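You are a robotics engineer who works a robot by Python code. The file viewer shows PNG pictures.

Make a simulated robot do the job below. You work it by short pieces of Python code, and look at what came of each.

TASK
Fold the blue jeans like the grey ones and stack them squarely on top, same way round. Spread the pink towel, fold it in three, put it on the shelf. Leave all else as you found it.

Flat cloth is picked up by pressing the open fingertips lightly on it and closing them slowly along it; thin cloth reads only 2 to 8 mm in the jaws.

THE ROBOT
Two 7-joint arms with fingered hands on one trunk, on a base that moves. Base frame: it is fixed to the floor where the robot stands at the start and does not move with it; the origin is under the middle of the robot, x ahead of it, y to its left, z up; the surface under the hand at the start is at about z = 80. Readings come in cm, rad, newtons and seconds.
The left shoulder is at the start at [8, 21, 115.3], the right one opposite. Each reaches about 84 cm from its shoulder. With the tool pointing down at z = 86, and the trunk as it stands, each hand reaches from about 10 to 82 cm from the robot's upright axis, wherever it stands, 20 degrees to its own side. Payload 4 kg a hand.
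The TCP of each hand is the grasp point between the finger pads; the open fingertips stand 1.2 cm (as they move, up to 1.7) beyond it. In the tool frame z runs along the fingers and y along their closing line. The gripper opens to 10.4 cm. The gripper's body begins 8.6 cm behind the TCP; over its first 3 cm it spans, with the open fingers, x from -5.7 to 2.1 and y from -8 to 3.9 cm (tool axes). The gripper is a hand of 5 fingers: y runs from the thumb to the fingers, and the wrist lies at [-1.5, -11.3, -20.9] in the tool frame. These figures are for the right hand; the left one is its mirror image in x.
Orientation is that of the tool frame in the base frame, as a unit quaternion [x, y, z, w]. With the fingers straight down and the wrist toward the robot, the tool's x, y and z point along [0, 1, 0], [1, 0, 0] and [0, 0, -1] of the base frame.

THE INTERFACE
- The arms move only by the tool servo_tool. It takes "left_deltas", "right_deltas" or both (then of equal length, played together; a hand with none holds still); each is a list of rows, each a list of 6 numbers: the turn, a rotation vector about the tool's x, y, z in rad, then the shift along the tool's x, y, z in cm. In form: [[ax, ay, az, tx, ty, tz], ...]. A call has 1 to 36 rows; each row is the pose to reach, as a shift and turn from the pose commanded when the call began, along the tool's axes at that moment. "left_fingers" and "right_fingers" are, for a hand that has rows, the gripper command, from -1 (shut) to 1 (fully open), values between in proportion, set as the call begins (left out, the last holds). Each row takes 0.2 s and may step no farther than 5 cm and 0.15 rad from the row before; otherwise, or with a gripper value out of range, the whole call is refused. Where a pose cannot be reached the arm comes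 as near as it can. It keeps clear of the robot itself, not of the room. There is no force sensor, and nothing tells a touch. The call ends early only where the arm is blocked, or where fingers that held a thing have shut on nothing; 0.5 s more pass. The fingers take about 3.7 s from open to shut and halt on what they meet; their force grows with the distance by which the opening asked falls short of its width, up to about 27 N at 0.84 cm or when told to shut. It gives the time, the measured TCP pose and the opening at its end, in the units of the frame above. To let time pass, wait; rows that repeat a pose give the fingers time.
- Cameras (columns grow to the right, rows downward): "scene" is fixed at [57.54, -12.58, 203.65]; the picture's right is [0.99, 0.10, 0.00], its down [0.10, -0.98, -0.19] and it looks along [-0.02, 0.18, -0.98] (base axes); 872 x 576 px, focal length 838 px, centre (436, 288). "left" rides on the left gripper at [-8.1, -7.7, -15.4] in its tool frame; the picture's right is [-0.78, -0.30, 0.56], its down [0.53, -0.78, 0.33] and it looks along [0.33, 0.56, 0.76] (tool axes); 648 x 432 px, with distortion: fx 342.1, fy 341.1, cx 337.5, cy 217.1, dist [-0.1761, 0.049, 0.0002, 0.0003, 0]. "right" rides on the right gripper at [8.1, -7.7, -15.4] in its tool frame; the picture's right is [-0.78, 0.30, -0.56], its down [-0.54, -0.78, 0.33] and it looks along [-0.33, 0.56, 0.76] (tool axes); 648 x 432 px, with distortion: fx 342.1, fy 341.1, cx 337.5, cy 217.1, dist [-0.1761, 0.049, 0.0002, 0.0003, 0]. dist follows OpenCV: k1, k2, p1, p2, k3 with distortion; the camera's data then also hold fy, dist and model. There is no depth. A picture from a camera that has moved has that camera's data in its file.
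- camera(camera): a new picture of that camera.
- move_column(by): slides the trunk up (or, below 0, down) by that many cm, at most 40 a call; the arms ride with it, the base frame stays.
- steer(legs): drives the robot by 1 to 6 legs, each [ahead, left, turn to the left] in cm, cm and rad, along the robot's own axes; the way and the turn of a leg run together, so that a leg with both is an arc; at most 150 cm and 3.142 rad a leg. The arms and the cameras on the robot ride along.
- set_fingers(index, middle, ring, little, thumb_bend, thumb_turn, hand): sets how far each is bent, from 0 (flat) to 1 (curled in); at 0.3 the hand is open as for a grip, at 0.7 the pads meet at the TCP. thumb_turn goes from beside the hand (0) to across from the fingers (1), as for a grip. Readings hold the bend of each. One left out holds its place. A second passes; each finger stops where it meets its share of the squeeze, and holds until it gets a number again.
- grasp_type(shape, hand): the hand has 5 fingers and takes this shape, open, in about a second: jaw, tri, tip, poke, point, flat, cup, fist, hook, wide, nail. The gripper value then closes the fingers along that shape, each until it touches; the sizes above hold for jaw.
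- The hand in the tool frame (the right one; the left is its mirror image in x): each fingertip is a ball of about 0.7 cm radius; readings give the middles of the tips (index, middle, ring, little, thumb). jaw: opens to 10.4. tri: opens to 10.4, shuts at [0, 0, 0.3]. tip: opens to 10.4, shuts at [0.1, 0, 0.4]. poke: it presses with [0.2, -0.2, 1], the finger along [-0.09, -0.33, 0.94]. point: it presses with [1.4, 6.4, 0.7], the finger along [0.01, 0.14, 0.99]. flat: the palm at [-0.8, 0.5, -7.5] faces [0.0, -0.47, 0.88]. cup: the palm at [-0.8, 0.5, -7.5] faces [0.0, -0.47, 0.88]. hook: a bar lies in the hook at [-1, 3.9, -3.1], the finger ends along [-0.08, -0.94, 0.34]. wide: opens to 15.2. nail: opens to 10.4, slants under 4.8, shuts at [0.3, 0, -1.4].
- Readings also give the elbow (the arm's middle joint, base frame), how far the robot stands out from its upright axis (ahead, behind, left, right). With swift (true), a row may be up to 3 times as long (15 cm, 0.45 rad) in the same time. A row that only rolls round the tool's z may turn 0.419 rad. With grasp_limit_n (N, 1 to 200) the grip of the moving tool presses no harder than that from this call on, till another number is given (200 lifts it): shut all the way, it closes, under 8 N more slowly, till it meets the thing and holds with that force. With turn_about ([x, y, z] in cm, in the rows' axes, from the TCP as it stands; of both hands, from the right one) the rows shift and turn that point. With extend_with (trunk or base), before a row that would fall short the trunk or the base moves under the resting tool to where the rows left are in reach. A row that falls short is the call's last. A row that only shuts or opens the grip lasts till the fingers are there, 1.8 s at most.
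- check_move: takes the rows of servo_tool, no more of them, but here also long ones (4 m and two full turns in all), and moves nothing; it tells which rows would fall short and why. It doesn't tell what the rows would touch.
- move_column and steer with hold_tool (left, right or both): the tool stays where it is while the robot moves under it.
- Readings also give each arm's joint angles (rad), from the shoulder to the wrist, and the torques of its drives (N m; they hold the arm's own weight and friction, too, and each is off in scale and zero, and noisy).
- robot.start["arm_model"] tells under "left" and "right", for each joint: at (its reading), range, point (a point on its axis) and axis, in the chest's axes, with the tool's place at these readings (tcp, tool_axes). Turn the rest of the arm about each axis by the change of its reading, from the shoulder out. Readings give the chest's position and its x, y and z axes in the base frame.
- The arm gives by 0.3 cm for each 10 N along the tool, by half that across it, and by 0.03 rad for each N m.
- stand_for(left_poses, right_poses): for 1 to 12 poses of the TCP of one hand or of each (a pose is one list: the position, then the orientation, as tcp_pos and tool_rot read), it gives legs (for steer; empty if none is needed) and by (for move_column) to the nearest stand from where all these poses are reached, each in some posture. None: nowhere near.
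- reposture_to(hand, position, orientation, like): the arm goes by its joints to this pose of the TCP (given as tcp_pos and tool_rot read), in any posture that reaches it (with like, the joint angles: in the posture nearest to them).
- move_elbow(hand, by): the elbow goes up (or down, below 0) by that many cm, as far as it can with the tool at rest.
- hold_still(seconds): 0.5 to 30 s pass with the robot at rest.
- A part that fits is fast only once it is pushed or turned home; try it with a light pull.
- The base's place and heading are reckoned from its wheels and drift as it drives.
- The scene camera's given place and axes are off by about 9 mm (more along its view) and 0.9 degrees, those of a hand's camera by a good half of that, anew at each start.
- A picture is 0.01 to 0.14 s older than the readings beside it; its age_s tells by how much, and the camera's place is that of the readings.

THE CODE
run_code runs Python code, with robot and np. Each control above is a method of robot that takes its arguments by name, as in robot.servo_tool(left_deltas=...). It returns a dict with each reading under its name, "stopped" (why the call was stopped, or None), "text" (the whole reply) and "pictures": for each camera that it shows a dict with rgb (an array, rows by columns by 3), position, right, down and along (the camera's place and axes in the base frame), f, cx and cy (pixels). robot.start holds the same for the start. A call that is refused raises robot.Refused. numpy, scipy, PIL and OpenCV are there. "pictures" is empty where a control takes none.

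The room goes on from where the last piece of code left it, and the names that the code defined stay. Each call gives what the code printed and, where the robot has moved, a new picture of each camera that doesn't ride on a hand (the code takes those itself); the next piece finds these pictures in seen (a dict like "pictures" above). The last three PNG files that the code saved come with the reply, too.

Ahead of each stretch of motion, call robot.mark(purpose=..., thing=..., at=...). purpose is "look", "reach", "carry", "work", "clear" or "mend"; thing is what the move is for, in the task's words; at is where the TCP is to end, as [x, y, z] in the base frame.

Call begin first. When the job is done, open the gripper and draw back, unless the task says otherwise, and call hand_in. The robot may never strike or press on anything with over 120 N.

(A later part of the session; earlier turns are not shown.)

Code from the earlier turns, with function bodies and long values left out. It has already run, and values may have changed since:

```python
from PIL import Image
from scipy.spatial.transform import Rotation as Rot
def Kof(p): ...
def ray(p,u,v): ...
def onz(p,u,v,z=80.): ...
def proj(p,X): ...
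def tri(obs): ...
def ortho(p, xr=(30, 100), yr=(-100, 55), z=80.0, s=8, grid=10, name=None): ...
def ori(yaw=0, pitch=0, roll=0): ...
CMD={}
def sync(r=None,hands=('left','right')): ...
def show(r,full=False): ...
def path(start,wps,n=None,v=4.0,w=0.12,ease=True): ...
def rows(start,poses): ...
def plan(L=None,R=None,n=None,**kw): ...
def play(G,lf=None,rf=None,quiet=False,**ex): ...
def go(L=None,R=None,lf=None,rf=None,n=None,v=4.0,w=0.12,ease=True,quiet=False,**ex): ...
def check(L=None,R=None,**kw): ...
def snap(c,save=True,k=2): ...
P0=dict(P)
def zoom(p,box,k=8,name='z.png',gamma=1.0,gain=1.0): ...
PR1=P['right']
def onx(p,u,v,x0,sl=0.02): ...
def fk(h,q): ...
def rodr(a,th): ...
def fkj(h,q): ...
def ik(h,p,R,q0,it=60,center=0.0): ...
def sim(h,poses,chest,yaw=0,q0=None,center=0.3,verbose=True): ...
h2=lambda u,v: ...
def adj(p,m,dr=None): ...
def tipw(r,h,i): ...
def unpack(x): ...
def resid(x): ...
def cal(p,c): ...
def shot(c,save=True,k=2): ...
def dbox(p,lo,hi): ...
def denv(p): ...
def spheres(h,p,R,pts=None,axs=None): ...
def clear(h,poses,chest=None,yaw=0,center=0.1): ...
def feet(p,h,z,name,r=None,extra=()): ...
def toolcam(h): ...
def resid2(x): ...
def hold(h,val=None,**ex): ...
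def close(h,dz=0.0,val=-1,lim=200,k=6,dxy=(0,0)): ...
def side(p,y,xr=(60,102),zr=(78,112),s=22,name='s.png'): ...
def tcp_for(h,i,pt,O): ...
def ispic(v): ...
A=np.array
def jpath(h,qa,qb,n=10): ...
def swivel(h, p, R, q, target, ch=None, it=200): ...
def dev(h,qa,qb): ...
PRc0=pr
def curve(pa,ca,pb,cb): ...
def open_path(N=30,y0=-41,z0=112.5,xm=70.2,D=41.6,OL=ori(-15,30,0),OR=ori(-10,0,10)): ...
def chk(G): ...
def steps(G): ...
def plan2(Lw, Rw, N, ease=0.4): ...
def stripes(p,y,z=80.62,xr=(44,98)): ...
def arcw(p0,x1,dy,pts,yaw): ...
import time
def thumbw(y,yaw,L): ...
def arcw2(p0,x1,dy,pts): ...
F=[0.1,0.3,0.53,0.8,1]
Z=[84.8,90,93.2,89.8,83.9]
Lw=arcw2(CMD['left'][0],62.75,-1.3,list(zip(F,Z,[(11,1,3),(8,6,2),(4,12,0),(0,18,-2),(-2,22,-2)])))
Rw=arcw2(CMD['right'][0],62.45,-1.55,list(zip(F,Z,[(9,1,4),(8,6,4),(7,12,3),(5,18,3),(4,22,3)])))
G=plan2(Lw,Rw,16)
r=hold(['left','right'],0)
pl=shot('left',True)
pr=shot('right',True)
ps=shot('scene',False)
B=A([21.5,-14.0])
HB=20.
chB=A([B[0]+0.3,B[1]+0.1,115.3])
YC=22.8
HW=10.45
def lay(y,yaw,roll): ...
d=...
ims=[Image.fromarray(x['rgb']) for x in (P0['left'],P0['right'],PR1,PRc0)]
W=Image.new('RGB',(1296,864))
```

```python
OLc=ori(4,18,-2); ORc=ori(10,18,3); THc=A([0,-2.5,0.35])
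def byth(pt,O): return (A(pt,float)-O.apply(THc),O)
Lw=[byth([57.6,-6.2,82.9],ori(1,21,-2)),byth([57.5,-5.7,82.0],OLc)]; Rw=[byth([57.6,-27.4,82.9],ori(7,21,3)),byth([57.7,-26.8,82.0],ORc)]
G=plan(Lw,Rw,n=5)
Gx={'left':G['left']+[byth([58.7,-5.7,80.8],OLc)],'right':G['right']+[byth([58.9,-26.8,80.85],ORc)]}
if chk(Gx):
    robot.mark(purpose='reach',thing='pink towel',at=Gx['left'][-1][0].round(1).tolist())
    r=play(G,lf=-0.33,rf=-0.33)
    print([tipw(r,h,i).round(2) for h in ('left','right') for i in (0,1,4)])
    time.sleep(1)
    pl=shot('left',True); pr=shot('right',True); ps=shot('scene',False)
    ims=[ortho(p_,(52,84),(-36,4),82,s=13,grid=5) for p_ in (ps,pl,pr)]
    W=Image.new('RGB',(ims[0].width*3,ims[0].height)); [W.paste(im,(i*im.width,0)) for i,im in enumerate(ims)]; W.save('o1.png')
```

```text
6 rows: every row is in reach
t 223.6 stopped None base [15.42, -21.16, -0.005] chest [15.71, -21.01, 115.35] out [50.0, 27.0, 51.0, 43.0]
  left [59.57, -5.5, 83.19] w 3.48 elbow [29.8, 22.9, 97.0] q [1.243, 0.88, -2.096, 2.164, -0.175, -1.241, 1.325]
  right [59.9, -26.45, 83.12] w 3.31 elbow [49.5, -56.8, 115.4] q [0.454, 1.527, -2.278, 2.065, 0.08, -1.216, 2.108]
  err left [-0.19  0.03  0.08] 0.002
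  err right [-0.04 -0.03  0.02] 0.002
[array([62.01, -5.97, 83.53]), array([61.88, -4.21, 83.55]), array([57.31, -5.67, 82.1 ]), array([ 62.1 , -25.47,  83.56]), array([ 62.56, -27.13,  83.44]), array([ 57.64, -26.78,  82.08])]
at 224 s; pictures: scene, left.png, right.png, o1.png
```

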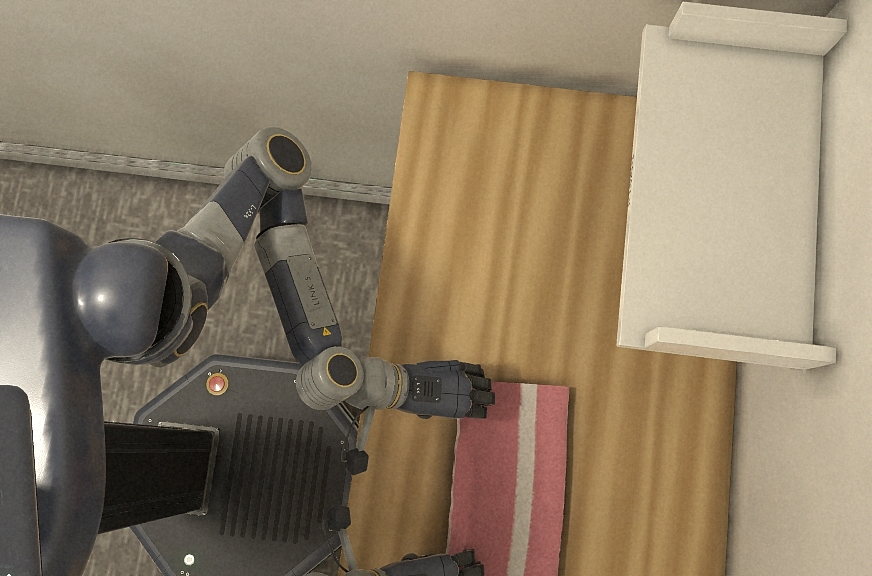

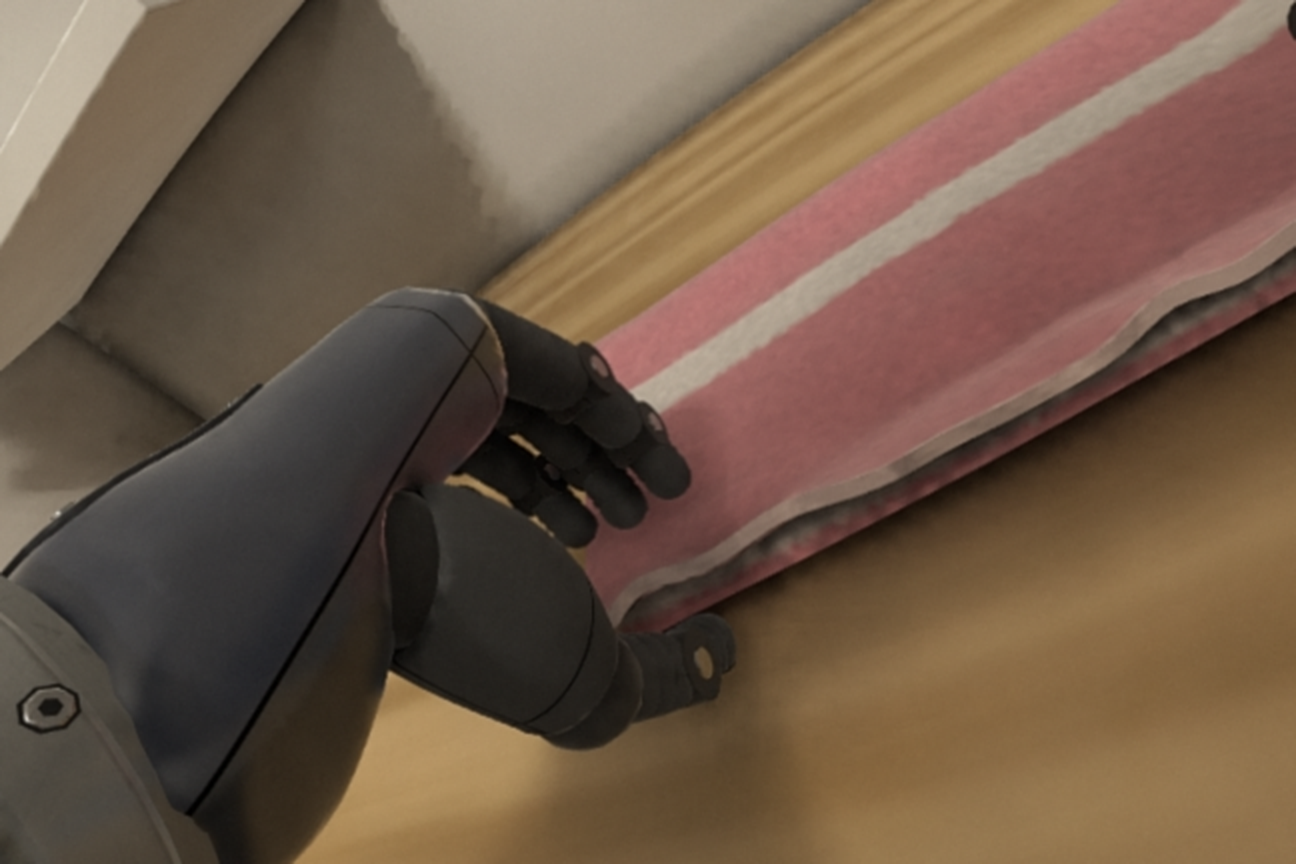

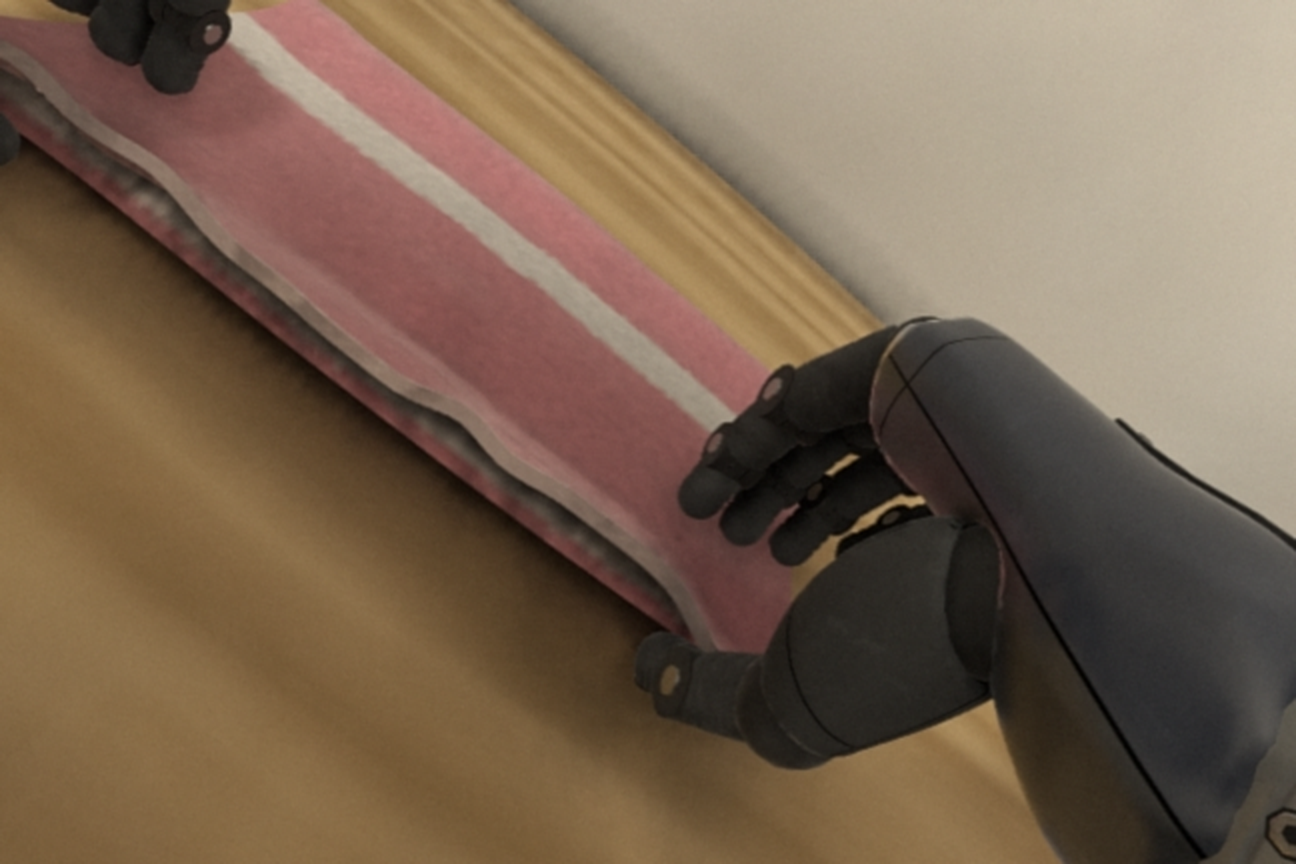

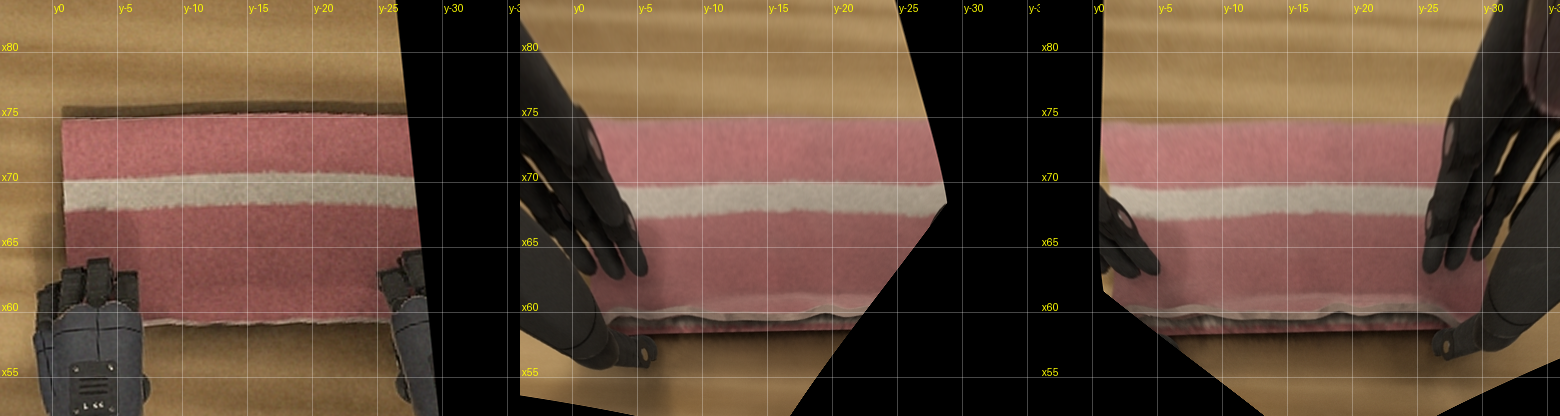

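```python
Lw=[byth([58.75,-5.7,80.8],OLc)]; Rw=[byth([58.85,-26.8,80.88],ORc)]
r=go(L=Lw,R=Rw,n=3,quiet=True)
print([tipw(r,h,i).round(2) for h in ('left','right') for i in (0,1,4)])
r=close(['left','right'],dz=0.2,k=6,dxy=(1.0,0.1))
print([tipw(r,h,i).round(2) for h in ('left','right') for i in (0,1,4)])
pl=shot('left',True); pr=shot('right',True)
```

```text
[array([63.22, -5.98, 82.35]), array([63.09, -4.22, 82.37]), array([58.52, -5.68, 80.92]), array([ 63.3 , -25.51,  82.46]), array([ 63.76, -27.17,  82.34]), array([ 58.84, -26.82,  80.97])]
left t 227.0 w 0.0 err [-0.19  0.04  0.11] [[-0.62, 0.39, 0.38], [0.67, 0.18, 0.42], [2.8, 0.02, -0.03], [4.33, 0.16, -1.25], [-0.14, -1.22, 0.43]]
right t 227.0 w 0.0 err [-0.01 -0.03  0.13] [[0.72, 0.65, 0.52], [-0.7, 0.11, 0.47], [-2.74, 0.1, 0.04], [-4.31, 0.18, -1.23], [0.17, -0.68, 0.29]]
[array([62.34, -5.99, 82.  ]), array([62.08, -4.72, 81.85]), array([60.8 , -5.62, 81.44]), array([ 62.71, -25.48,  82.05]), array([ 62.45, -26.97,  81.86]), array([ 61.5 , -26.26,  81.83])]
at 227 s; pictures: scene, left.png, right.png
```

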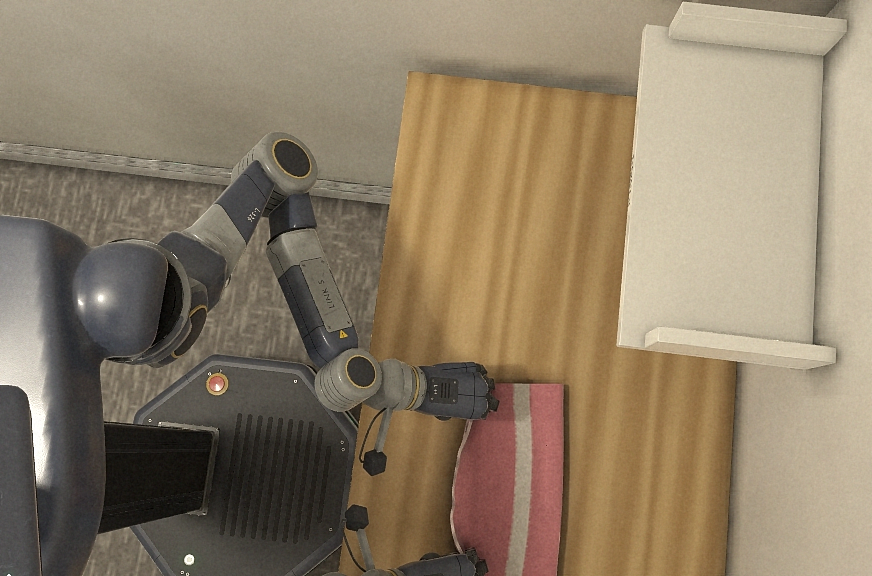

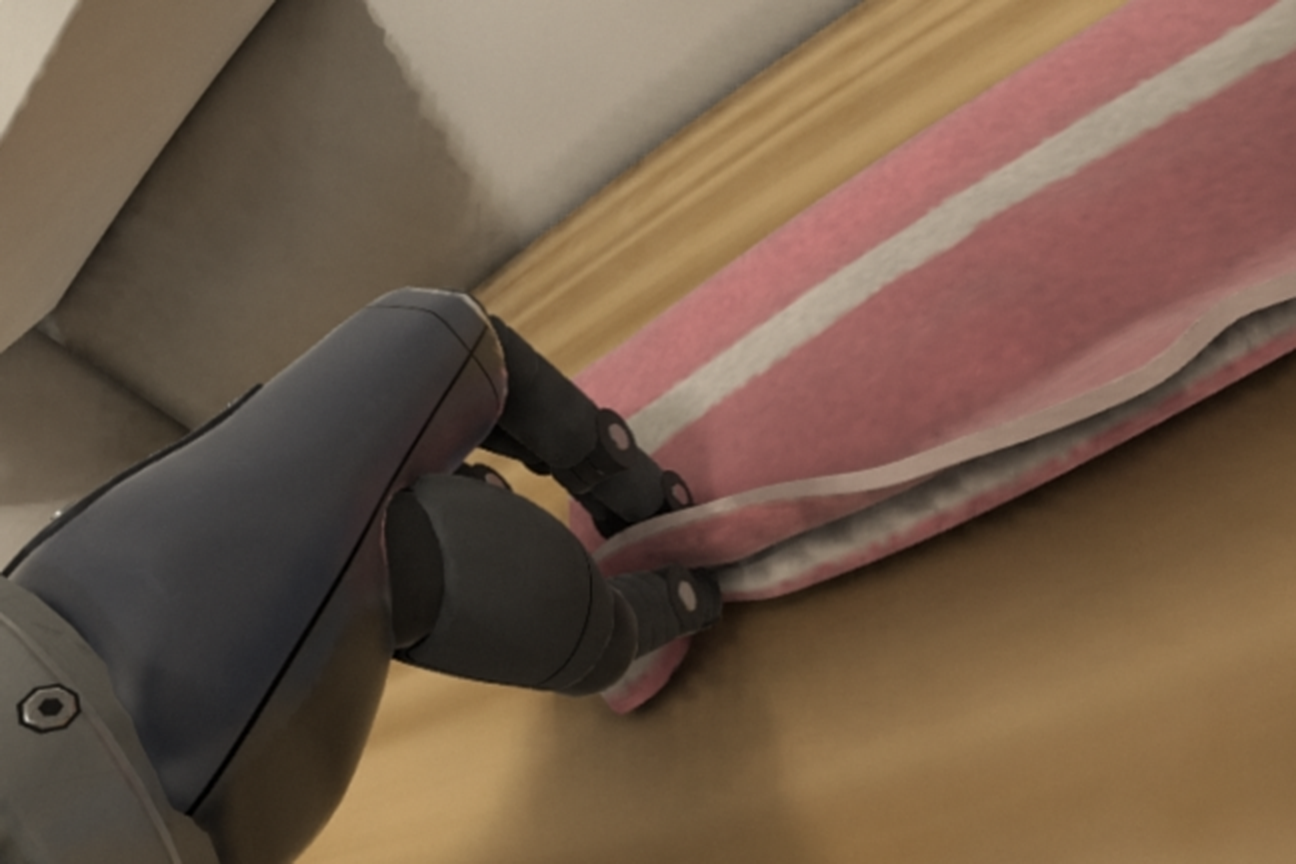

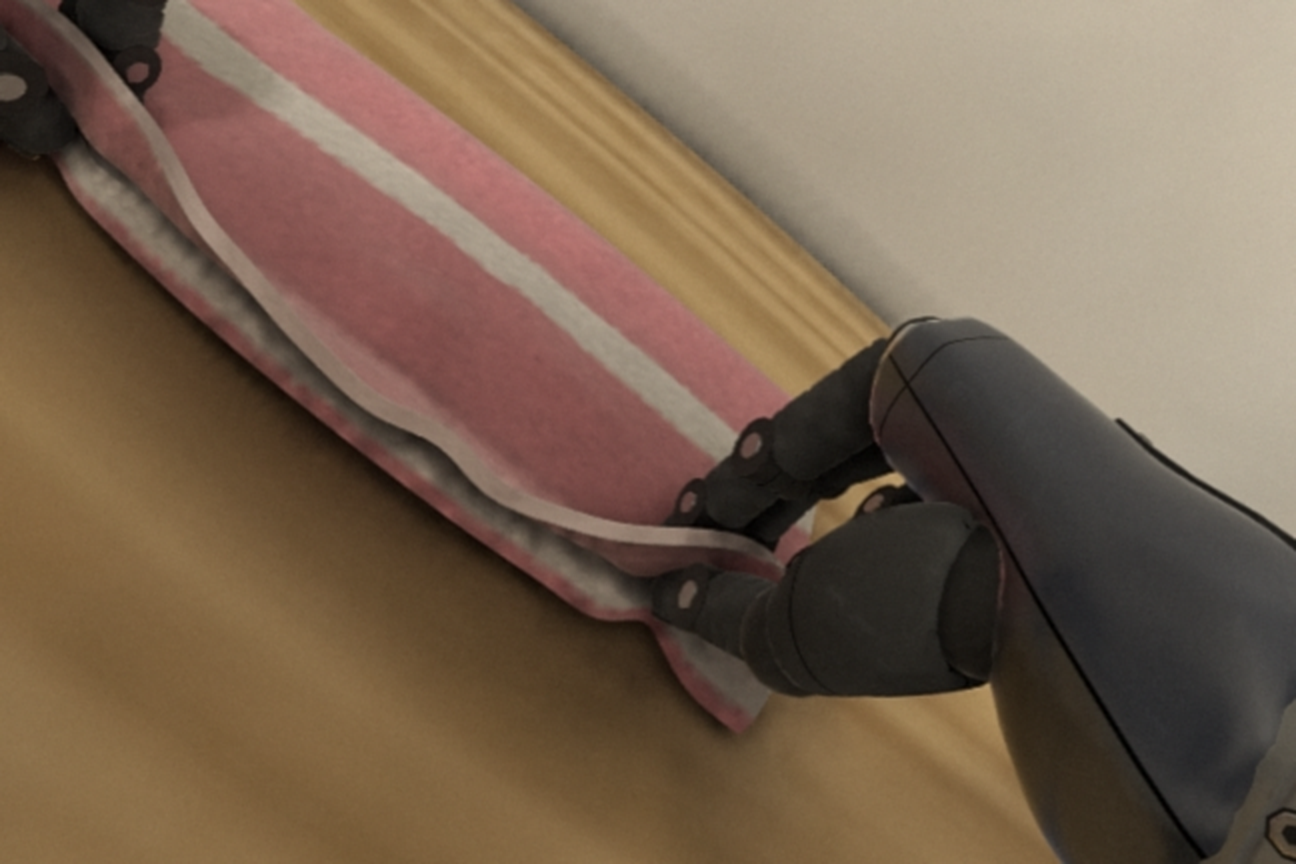

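```python
pl0,pr0=pl,pr
robot.mark(purpose='carry',thing='pink towel',at=[83,23,108.6])
d=A([0.3,0,2.5]); r=go(L=[(CMD['left'][0]+d,None)],R=[(CMD['right'][0]+d,None)],n=3,quiet=True); show(r,True)
pl=shot('left',False); pr=shot('right',False)
def pair(a,b,box,k,name,g=0.7):
    I=[Image.fromarray((np.clip(x['rgb'][box[1]:box[3],box[0]:box[2]]/255.,0,1)**g*255).astype(np.uint8)).resize(((box[2]-box[0])*k,(box[3]-box[1])*k),Image.BICUBIC) for x in (a,b)]
    W=Image.new('RGB',(I[0].width*2,I[0].height)); W.paste(I[0],(0,0)); W.paste(I[1],(I[0].width,0)); W.save(name)
pair(pl0,pl,(270,200,470,400),4,'z1.png'); pair(pr0,pr,(220,210,420,410),4,'z2.png'); pair(pr0,pr,(0,0,200,200),4,'z3.png')
```

```text
t 228.0 stopped None base [15.42, -21.16, -0.005] chest [15.72, -21.01, 115.35] out [50.0, 27.0, 51.0, 43.0]
  left [62.09, -5.44, 84.75] w 0.0 elbow [31.5, 22.5, 97.1] q [1.162, 0.894, -1.946, 2.128, -0.066, -1.248, 1.258]
    tips [[-0.64, 0.36, 0.49], [0.67, 0.18, 0.42], [2.8, 0.02, -0.03], [4.33, 0.16, -1.25], [-0.14, -1.22, 0.43]] bend [0.69, 0.71, 0.72, 0.72, 0.69, 1.0] tau [0.86, 6.7, 3.14, 4.87, -0.99, 0.08, 0.03]
  right [62.41, -26.34, 84.74] w 0.0 elbow [49.5, -56.8, 117.6] q [0.452, 1.604, -2.229, 2.025, 0.168, -1.133, 2.08]
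    tips [[0.72, 0.65, 0.52], [-0.7, 0.11, 0.47], [-2.74, 0.1, 0.04], [-4.31, 0.18, -1.23], [0.17, -0.68, 0.29]] bend [0.69, 0.71, 0.71, 0.72, 0.7, 1.0] tau [0.43, 9.88, 3.68, 1.47, -0.9, -0.44, -0.01]
at 228 s; pictures: scene, z1.png, z2.png, z3.png
```

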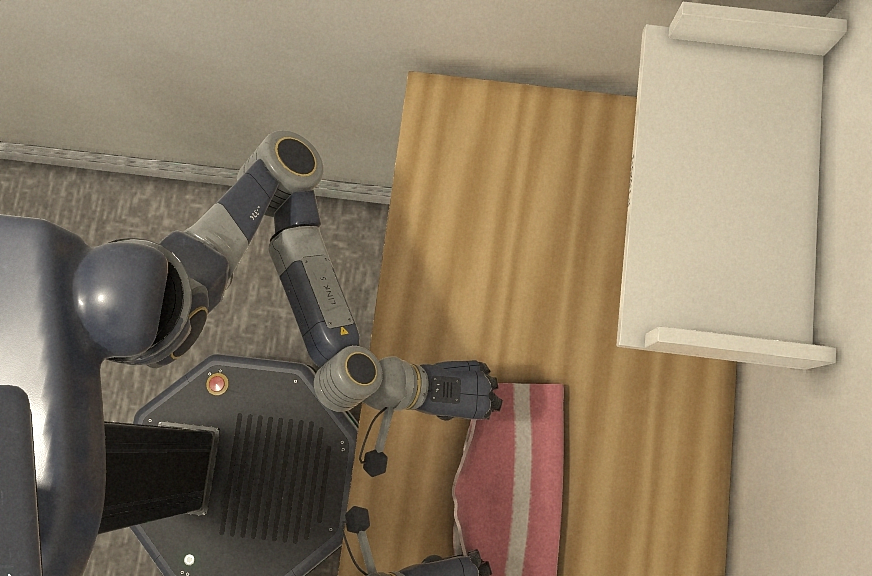

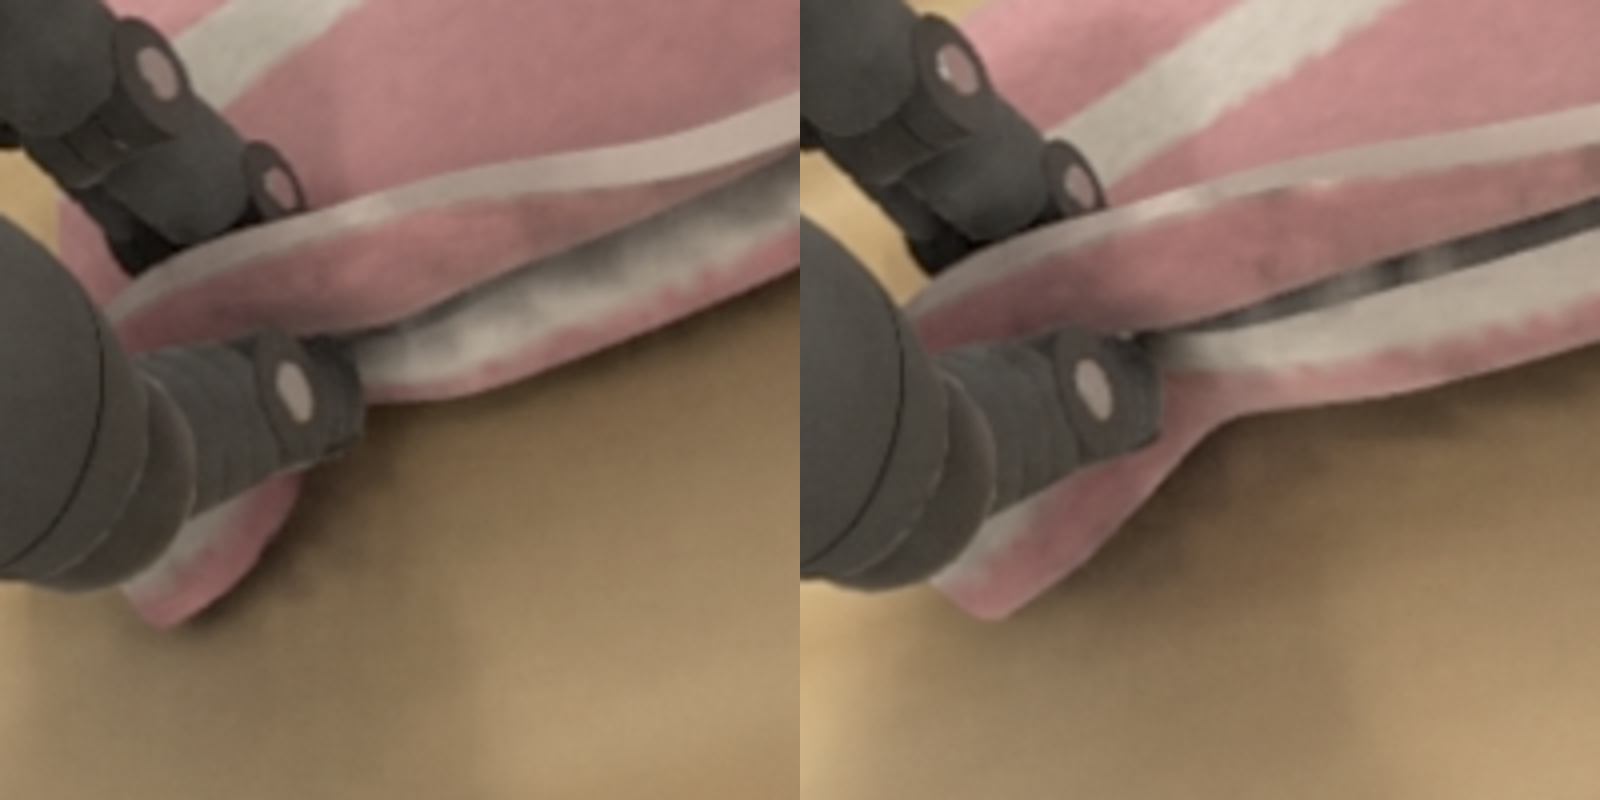

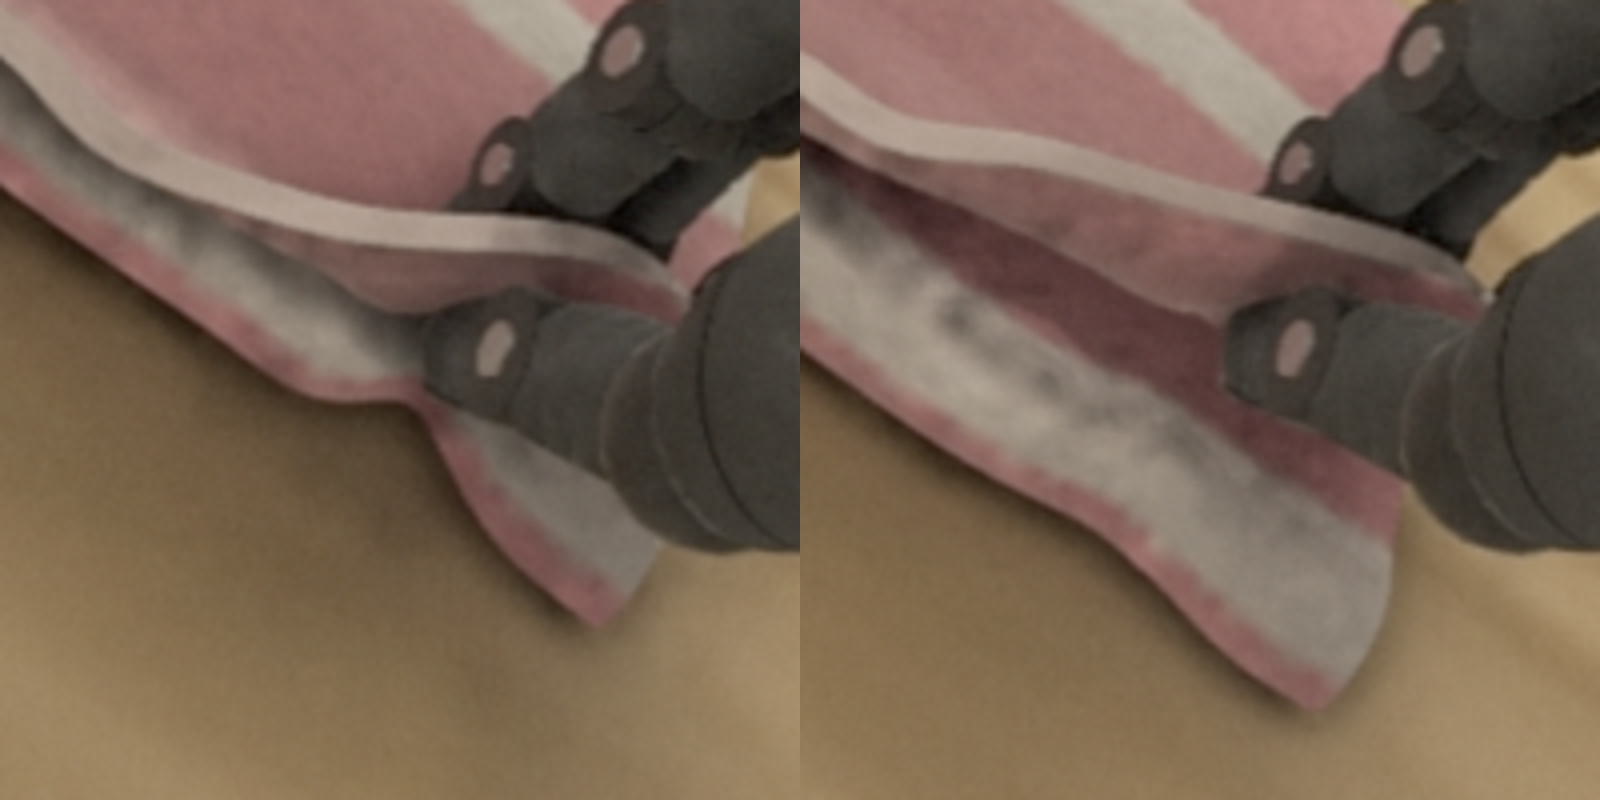

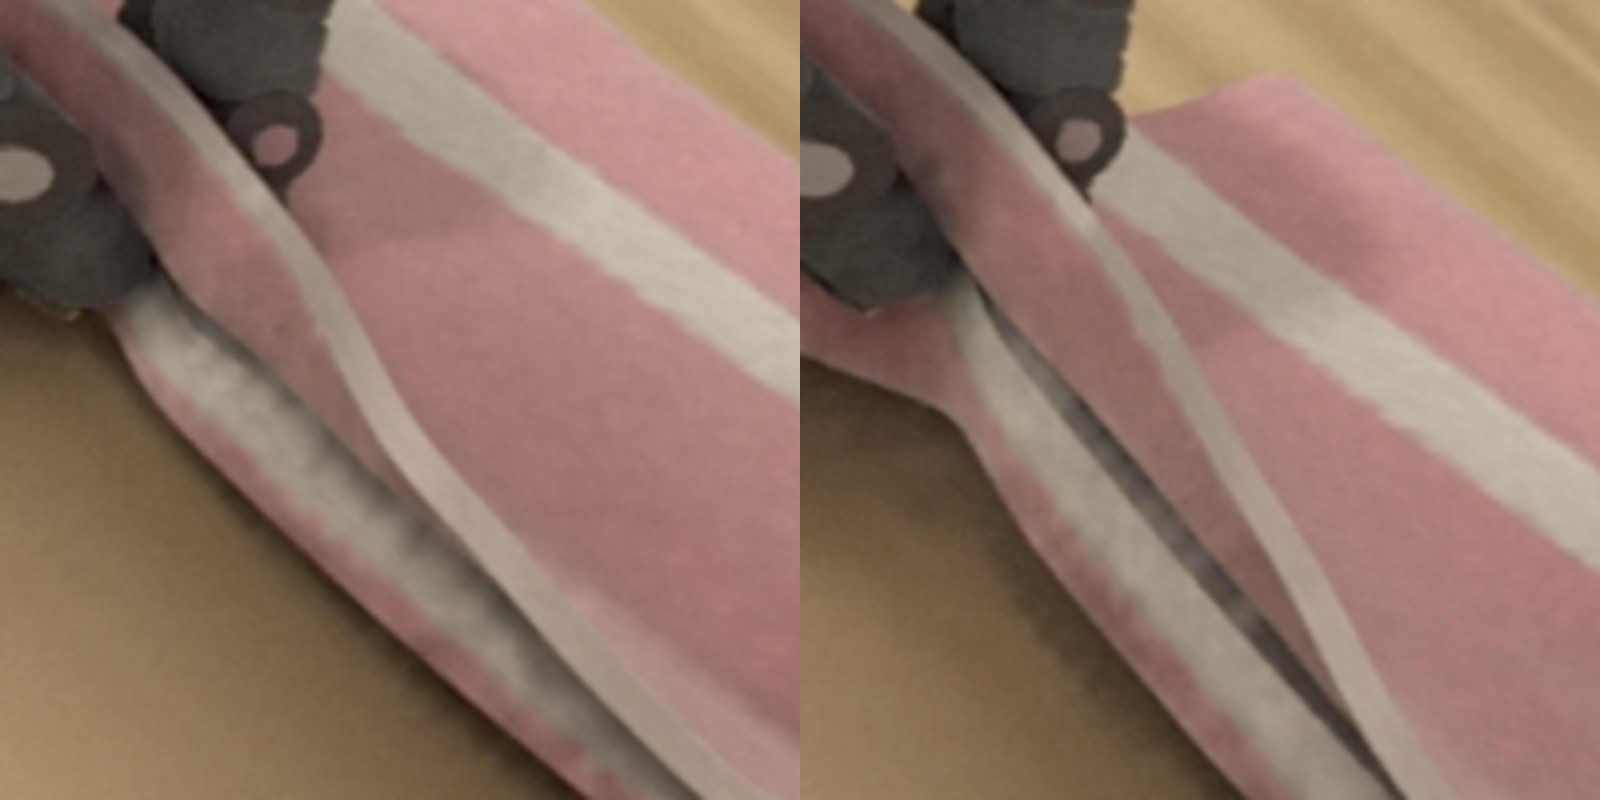

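```python
ORd=ori(10,10,3); THc=A([0,-2.8,0.35])
robot.mark(purpose='mend',thing='pink towel',at=byth([58.7,-26.8,80.85],ORd)[0].round(1).tolist())
p0=CMD['right'][0]
play({'right':path(CMD['right'],[(A([61.6,-26.4,83.7]),ORc)],n=3)},rf=-0.2,quiet=True); hold('right',-0.2)
r=go(R=[byth([57.7,-26.8,82.5],ori(10,14,3)),byth([58.0,-26.8,81.5],ORd)],n=4,quiet=True)
print([tipw(r,'right',i).round(2) for i in (0,1,4)])
pr=shot('right',True); pl=shot('left',True)
ortho(pr,(52,80),(-34,0),81.5,s=24,grid=5,name='o1.png')
```

```text
[array([ 63.31, -25.36,  82.5 ]), array([ 63.61, -26.98,  82.45]), array([ 57.86, -26.94,  81.62])]
at 231 s; pictures: scene, right.png, left.png, o1.png
```

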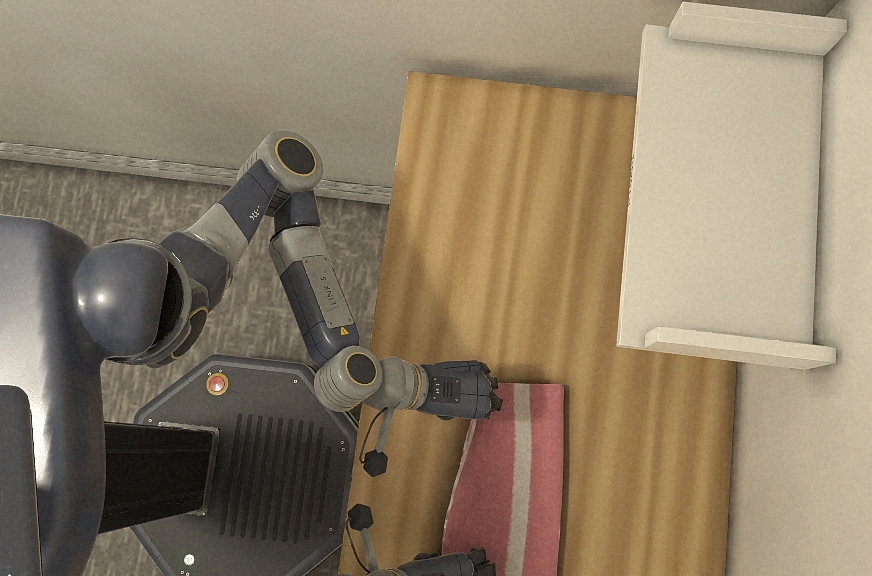

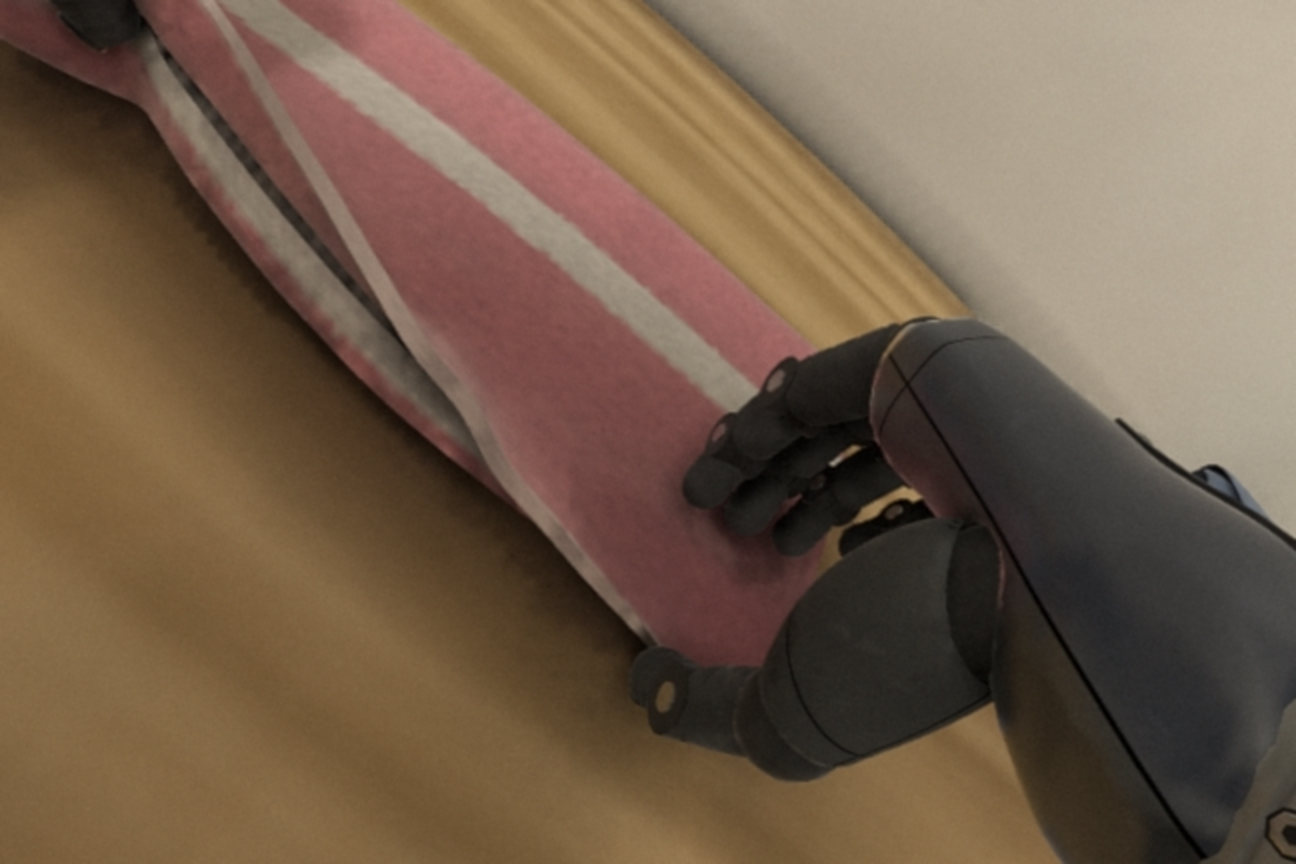

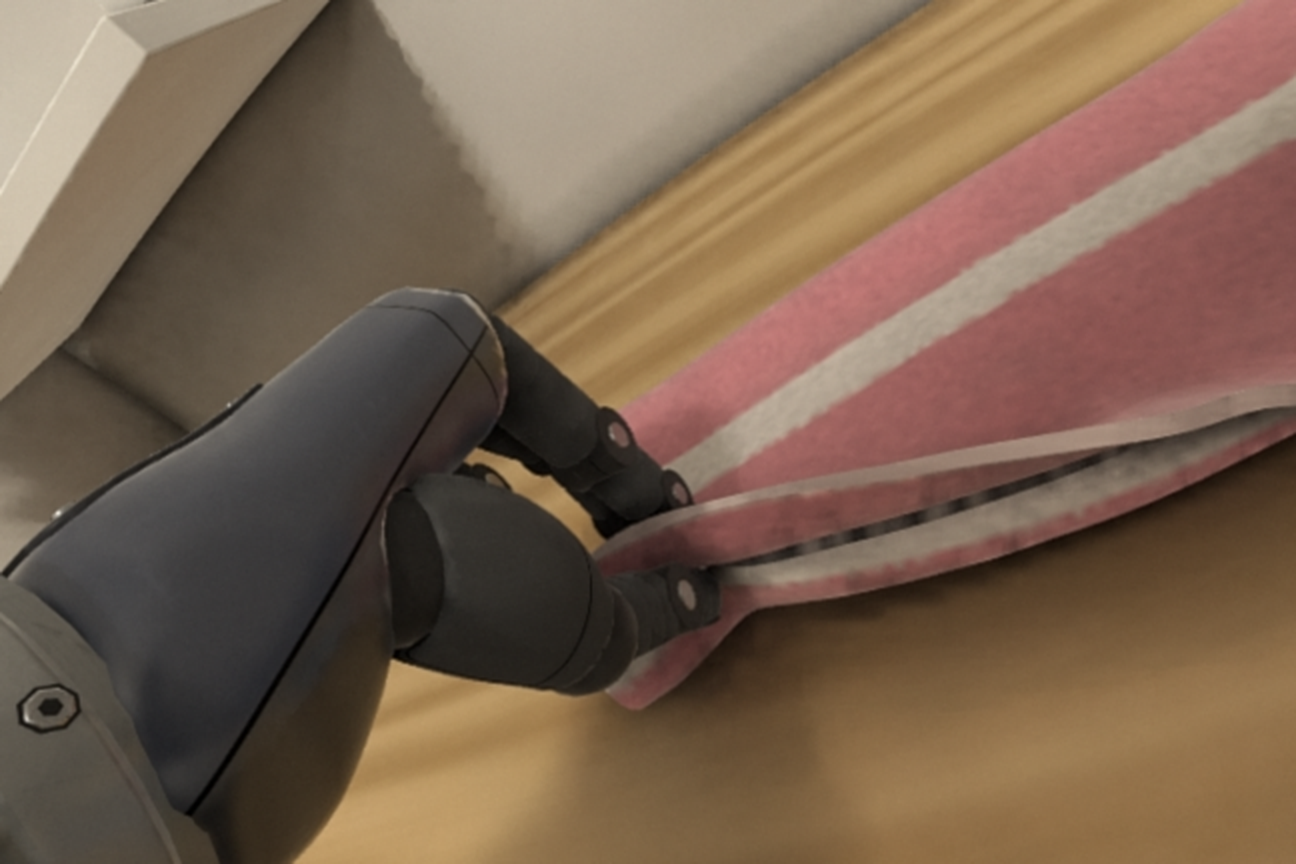

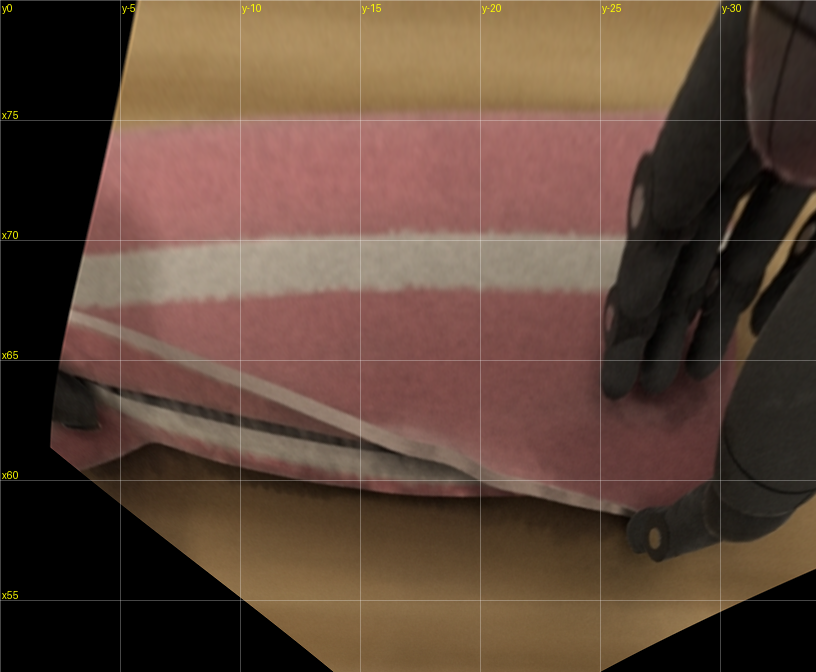

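```python
r=go(R=[byth([58.0,-26.8,80.85],ORd),byth([58.6,-26.8,80.78],ORd)],n=3,quiet=True)
print([tipw(r,'right',i).round(2) for i in (0,1,4)])
r=close('right',dz=-0.35,k=6,dxy=(0.9,0.1))
print([tipw(r,'right',i).round(2) for i in (0,1,4)], r['right_joint torques'])
pr0=shot('right',False)
if r['right_gripper_width']<0.8:
    r=go(R=[(A([CMD['right'][0][0]+0.3,CMD['right'][0][1],84.6]),ori(10,16,3))],n=3,quiet=True); show(r,True)
pr=shot('right',True); pair(pr0,pr,(220,210,420,410),4,'z2.png')
```

```text
[array([ 63.86, -25.28,  81.76]), array([ 64.12, -26.98,  81.76]), array([ 58.45, -26.92,  80.95])]
right t 234.2 w 0.15 err [0.1  0.16 0.49] [[0.6, 0.63, 0.47], [-1.24, 0.69, 0.13], [-2.66, 0.24, 0.01], [-4.21, 0.28, -1.14], [0.09, -1.14, 0.28]]
[array([ 62.84, -25.35,  81.44]), array([ 63.18, -27.18,  81.68]), array([ 61.19, -26.17,  81.27])] [1.21, 8.6, 0.86, 0.88, 0.5, -0.21, -0.04]
t 235.3 stopped None base [15.42, -21.16, -0.005] chest [15.74, -21.0, 115.35] out [51.0, 27.0, 51.0, 43.0]
  left [62.18, -5.39, 84.68] w 0.0 elbow [31.5, 22.5, 97.1] q [1.161, 0.894, -1.946, 2.124, -0.066, -1.244, 1.258]
    tips [[-0.64, 0.36, 0.49], [0.67, 0.18, 0.42], [2.8, 0.02, -0.03], [4.33, 0.16, -1.25], [-0.14, -1.22, 0.43]] bend [0.69, 0.71, 0.72, 0.72, 0.69, 1.0] tau [1.12, 6.37, 3.41, 4.62, -0.98, 0.17, 0.02]
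  right [62.46, -26.25, 84.57] w 0.0 elbow [49.5, -56.6, 118.1] q [0.447, 1.623, -2.217, 2.012, 0.227, -1.098, 2.054]
    tips [[0.69, 0.69, 0.5], [-1.17, 0.56, 0.3], [-2.65, -0.16, -0.21], [-4.27, 0.17, -1.22], [0.26, -0.98, 0.27]] bend [0.66, 0.71, 0.73, 0.72, 0.68, 1.0] tau [0.32, 9.95, 4.25, 0.53, -0.88, -0.56, 0.01]
at 235 s; pictures: scene, right.png, z2.png
```

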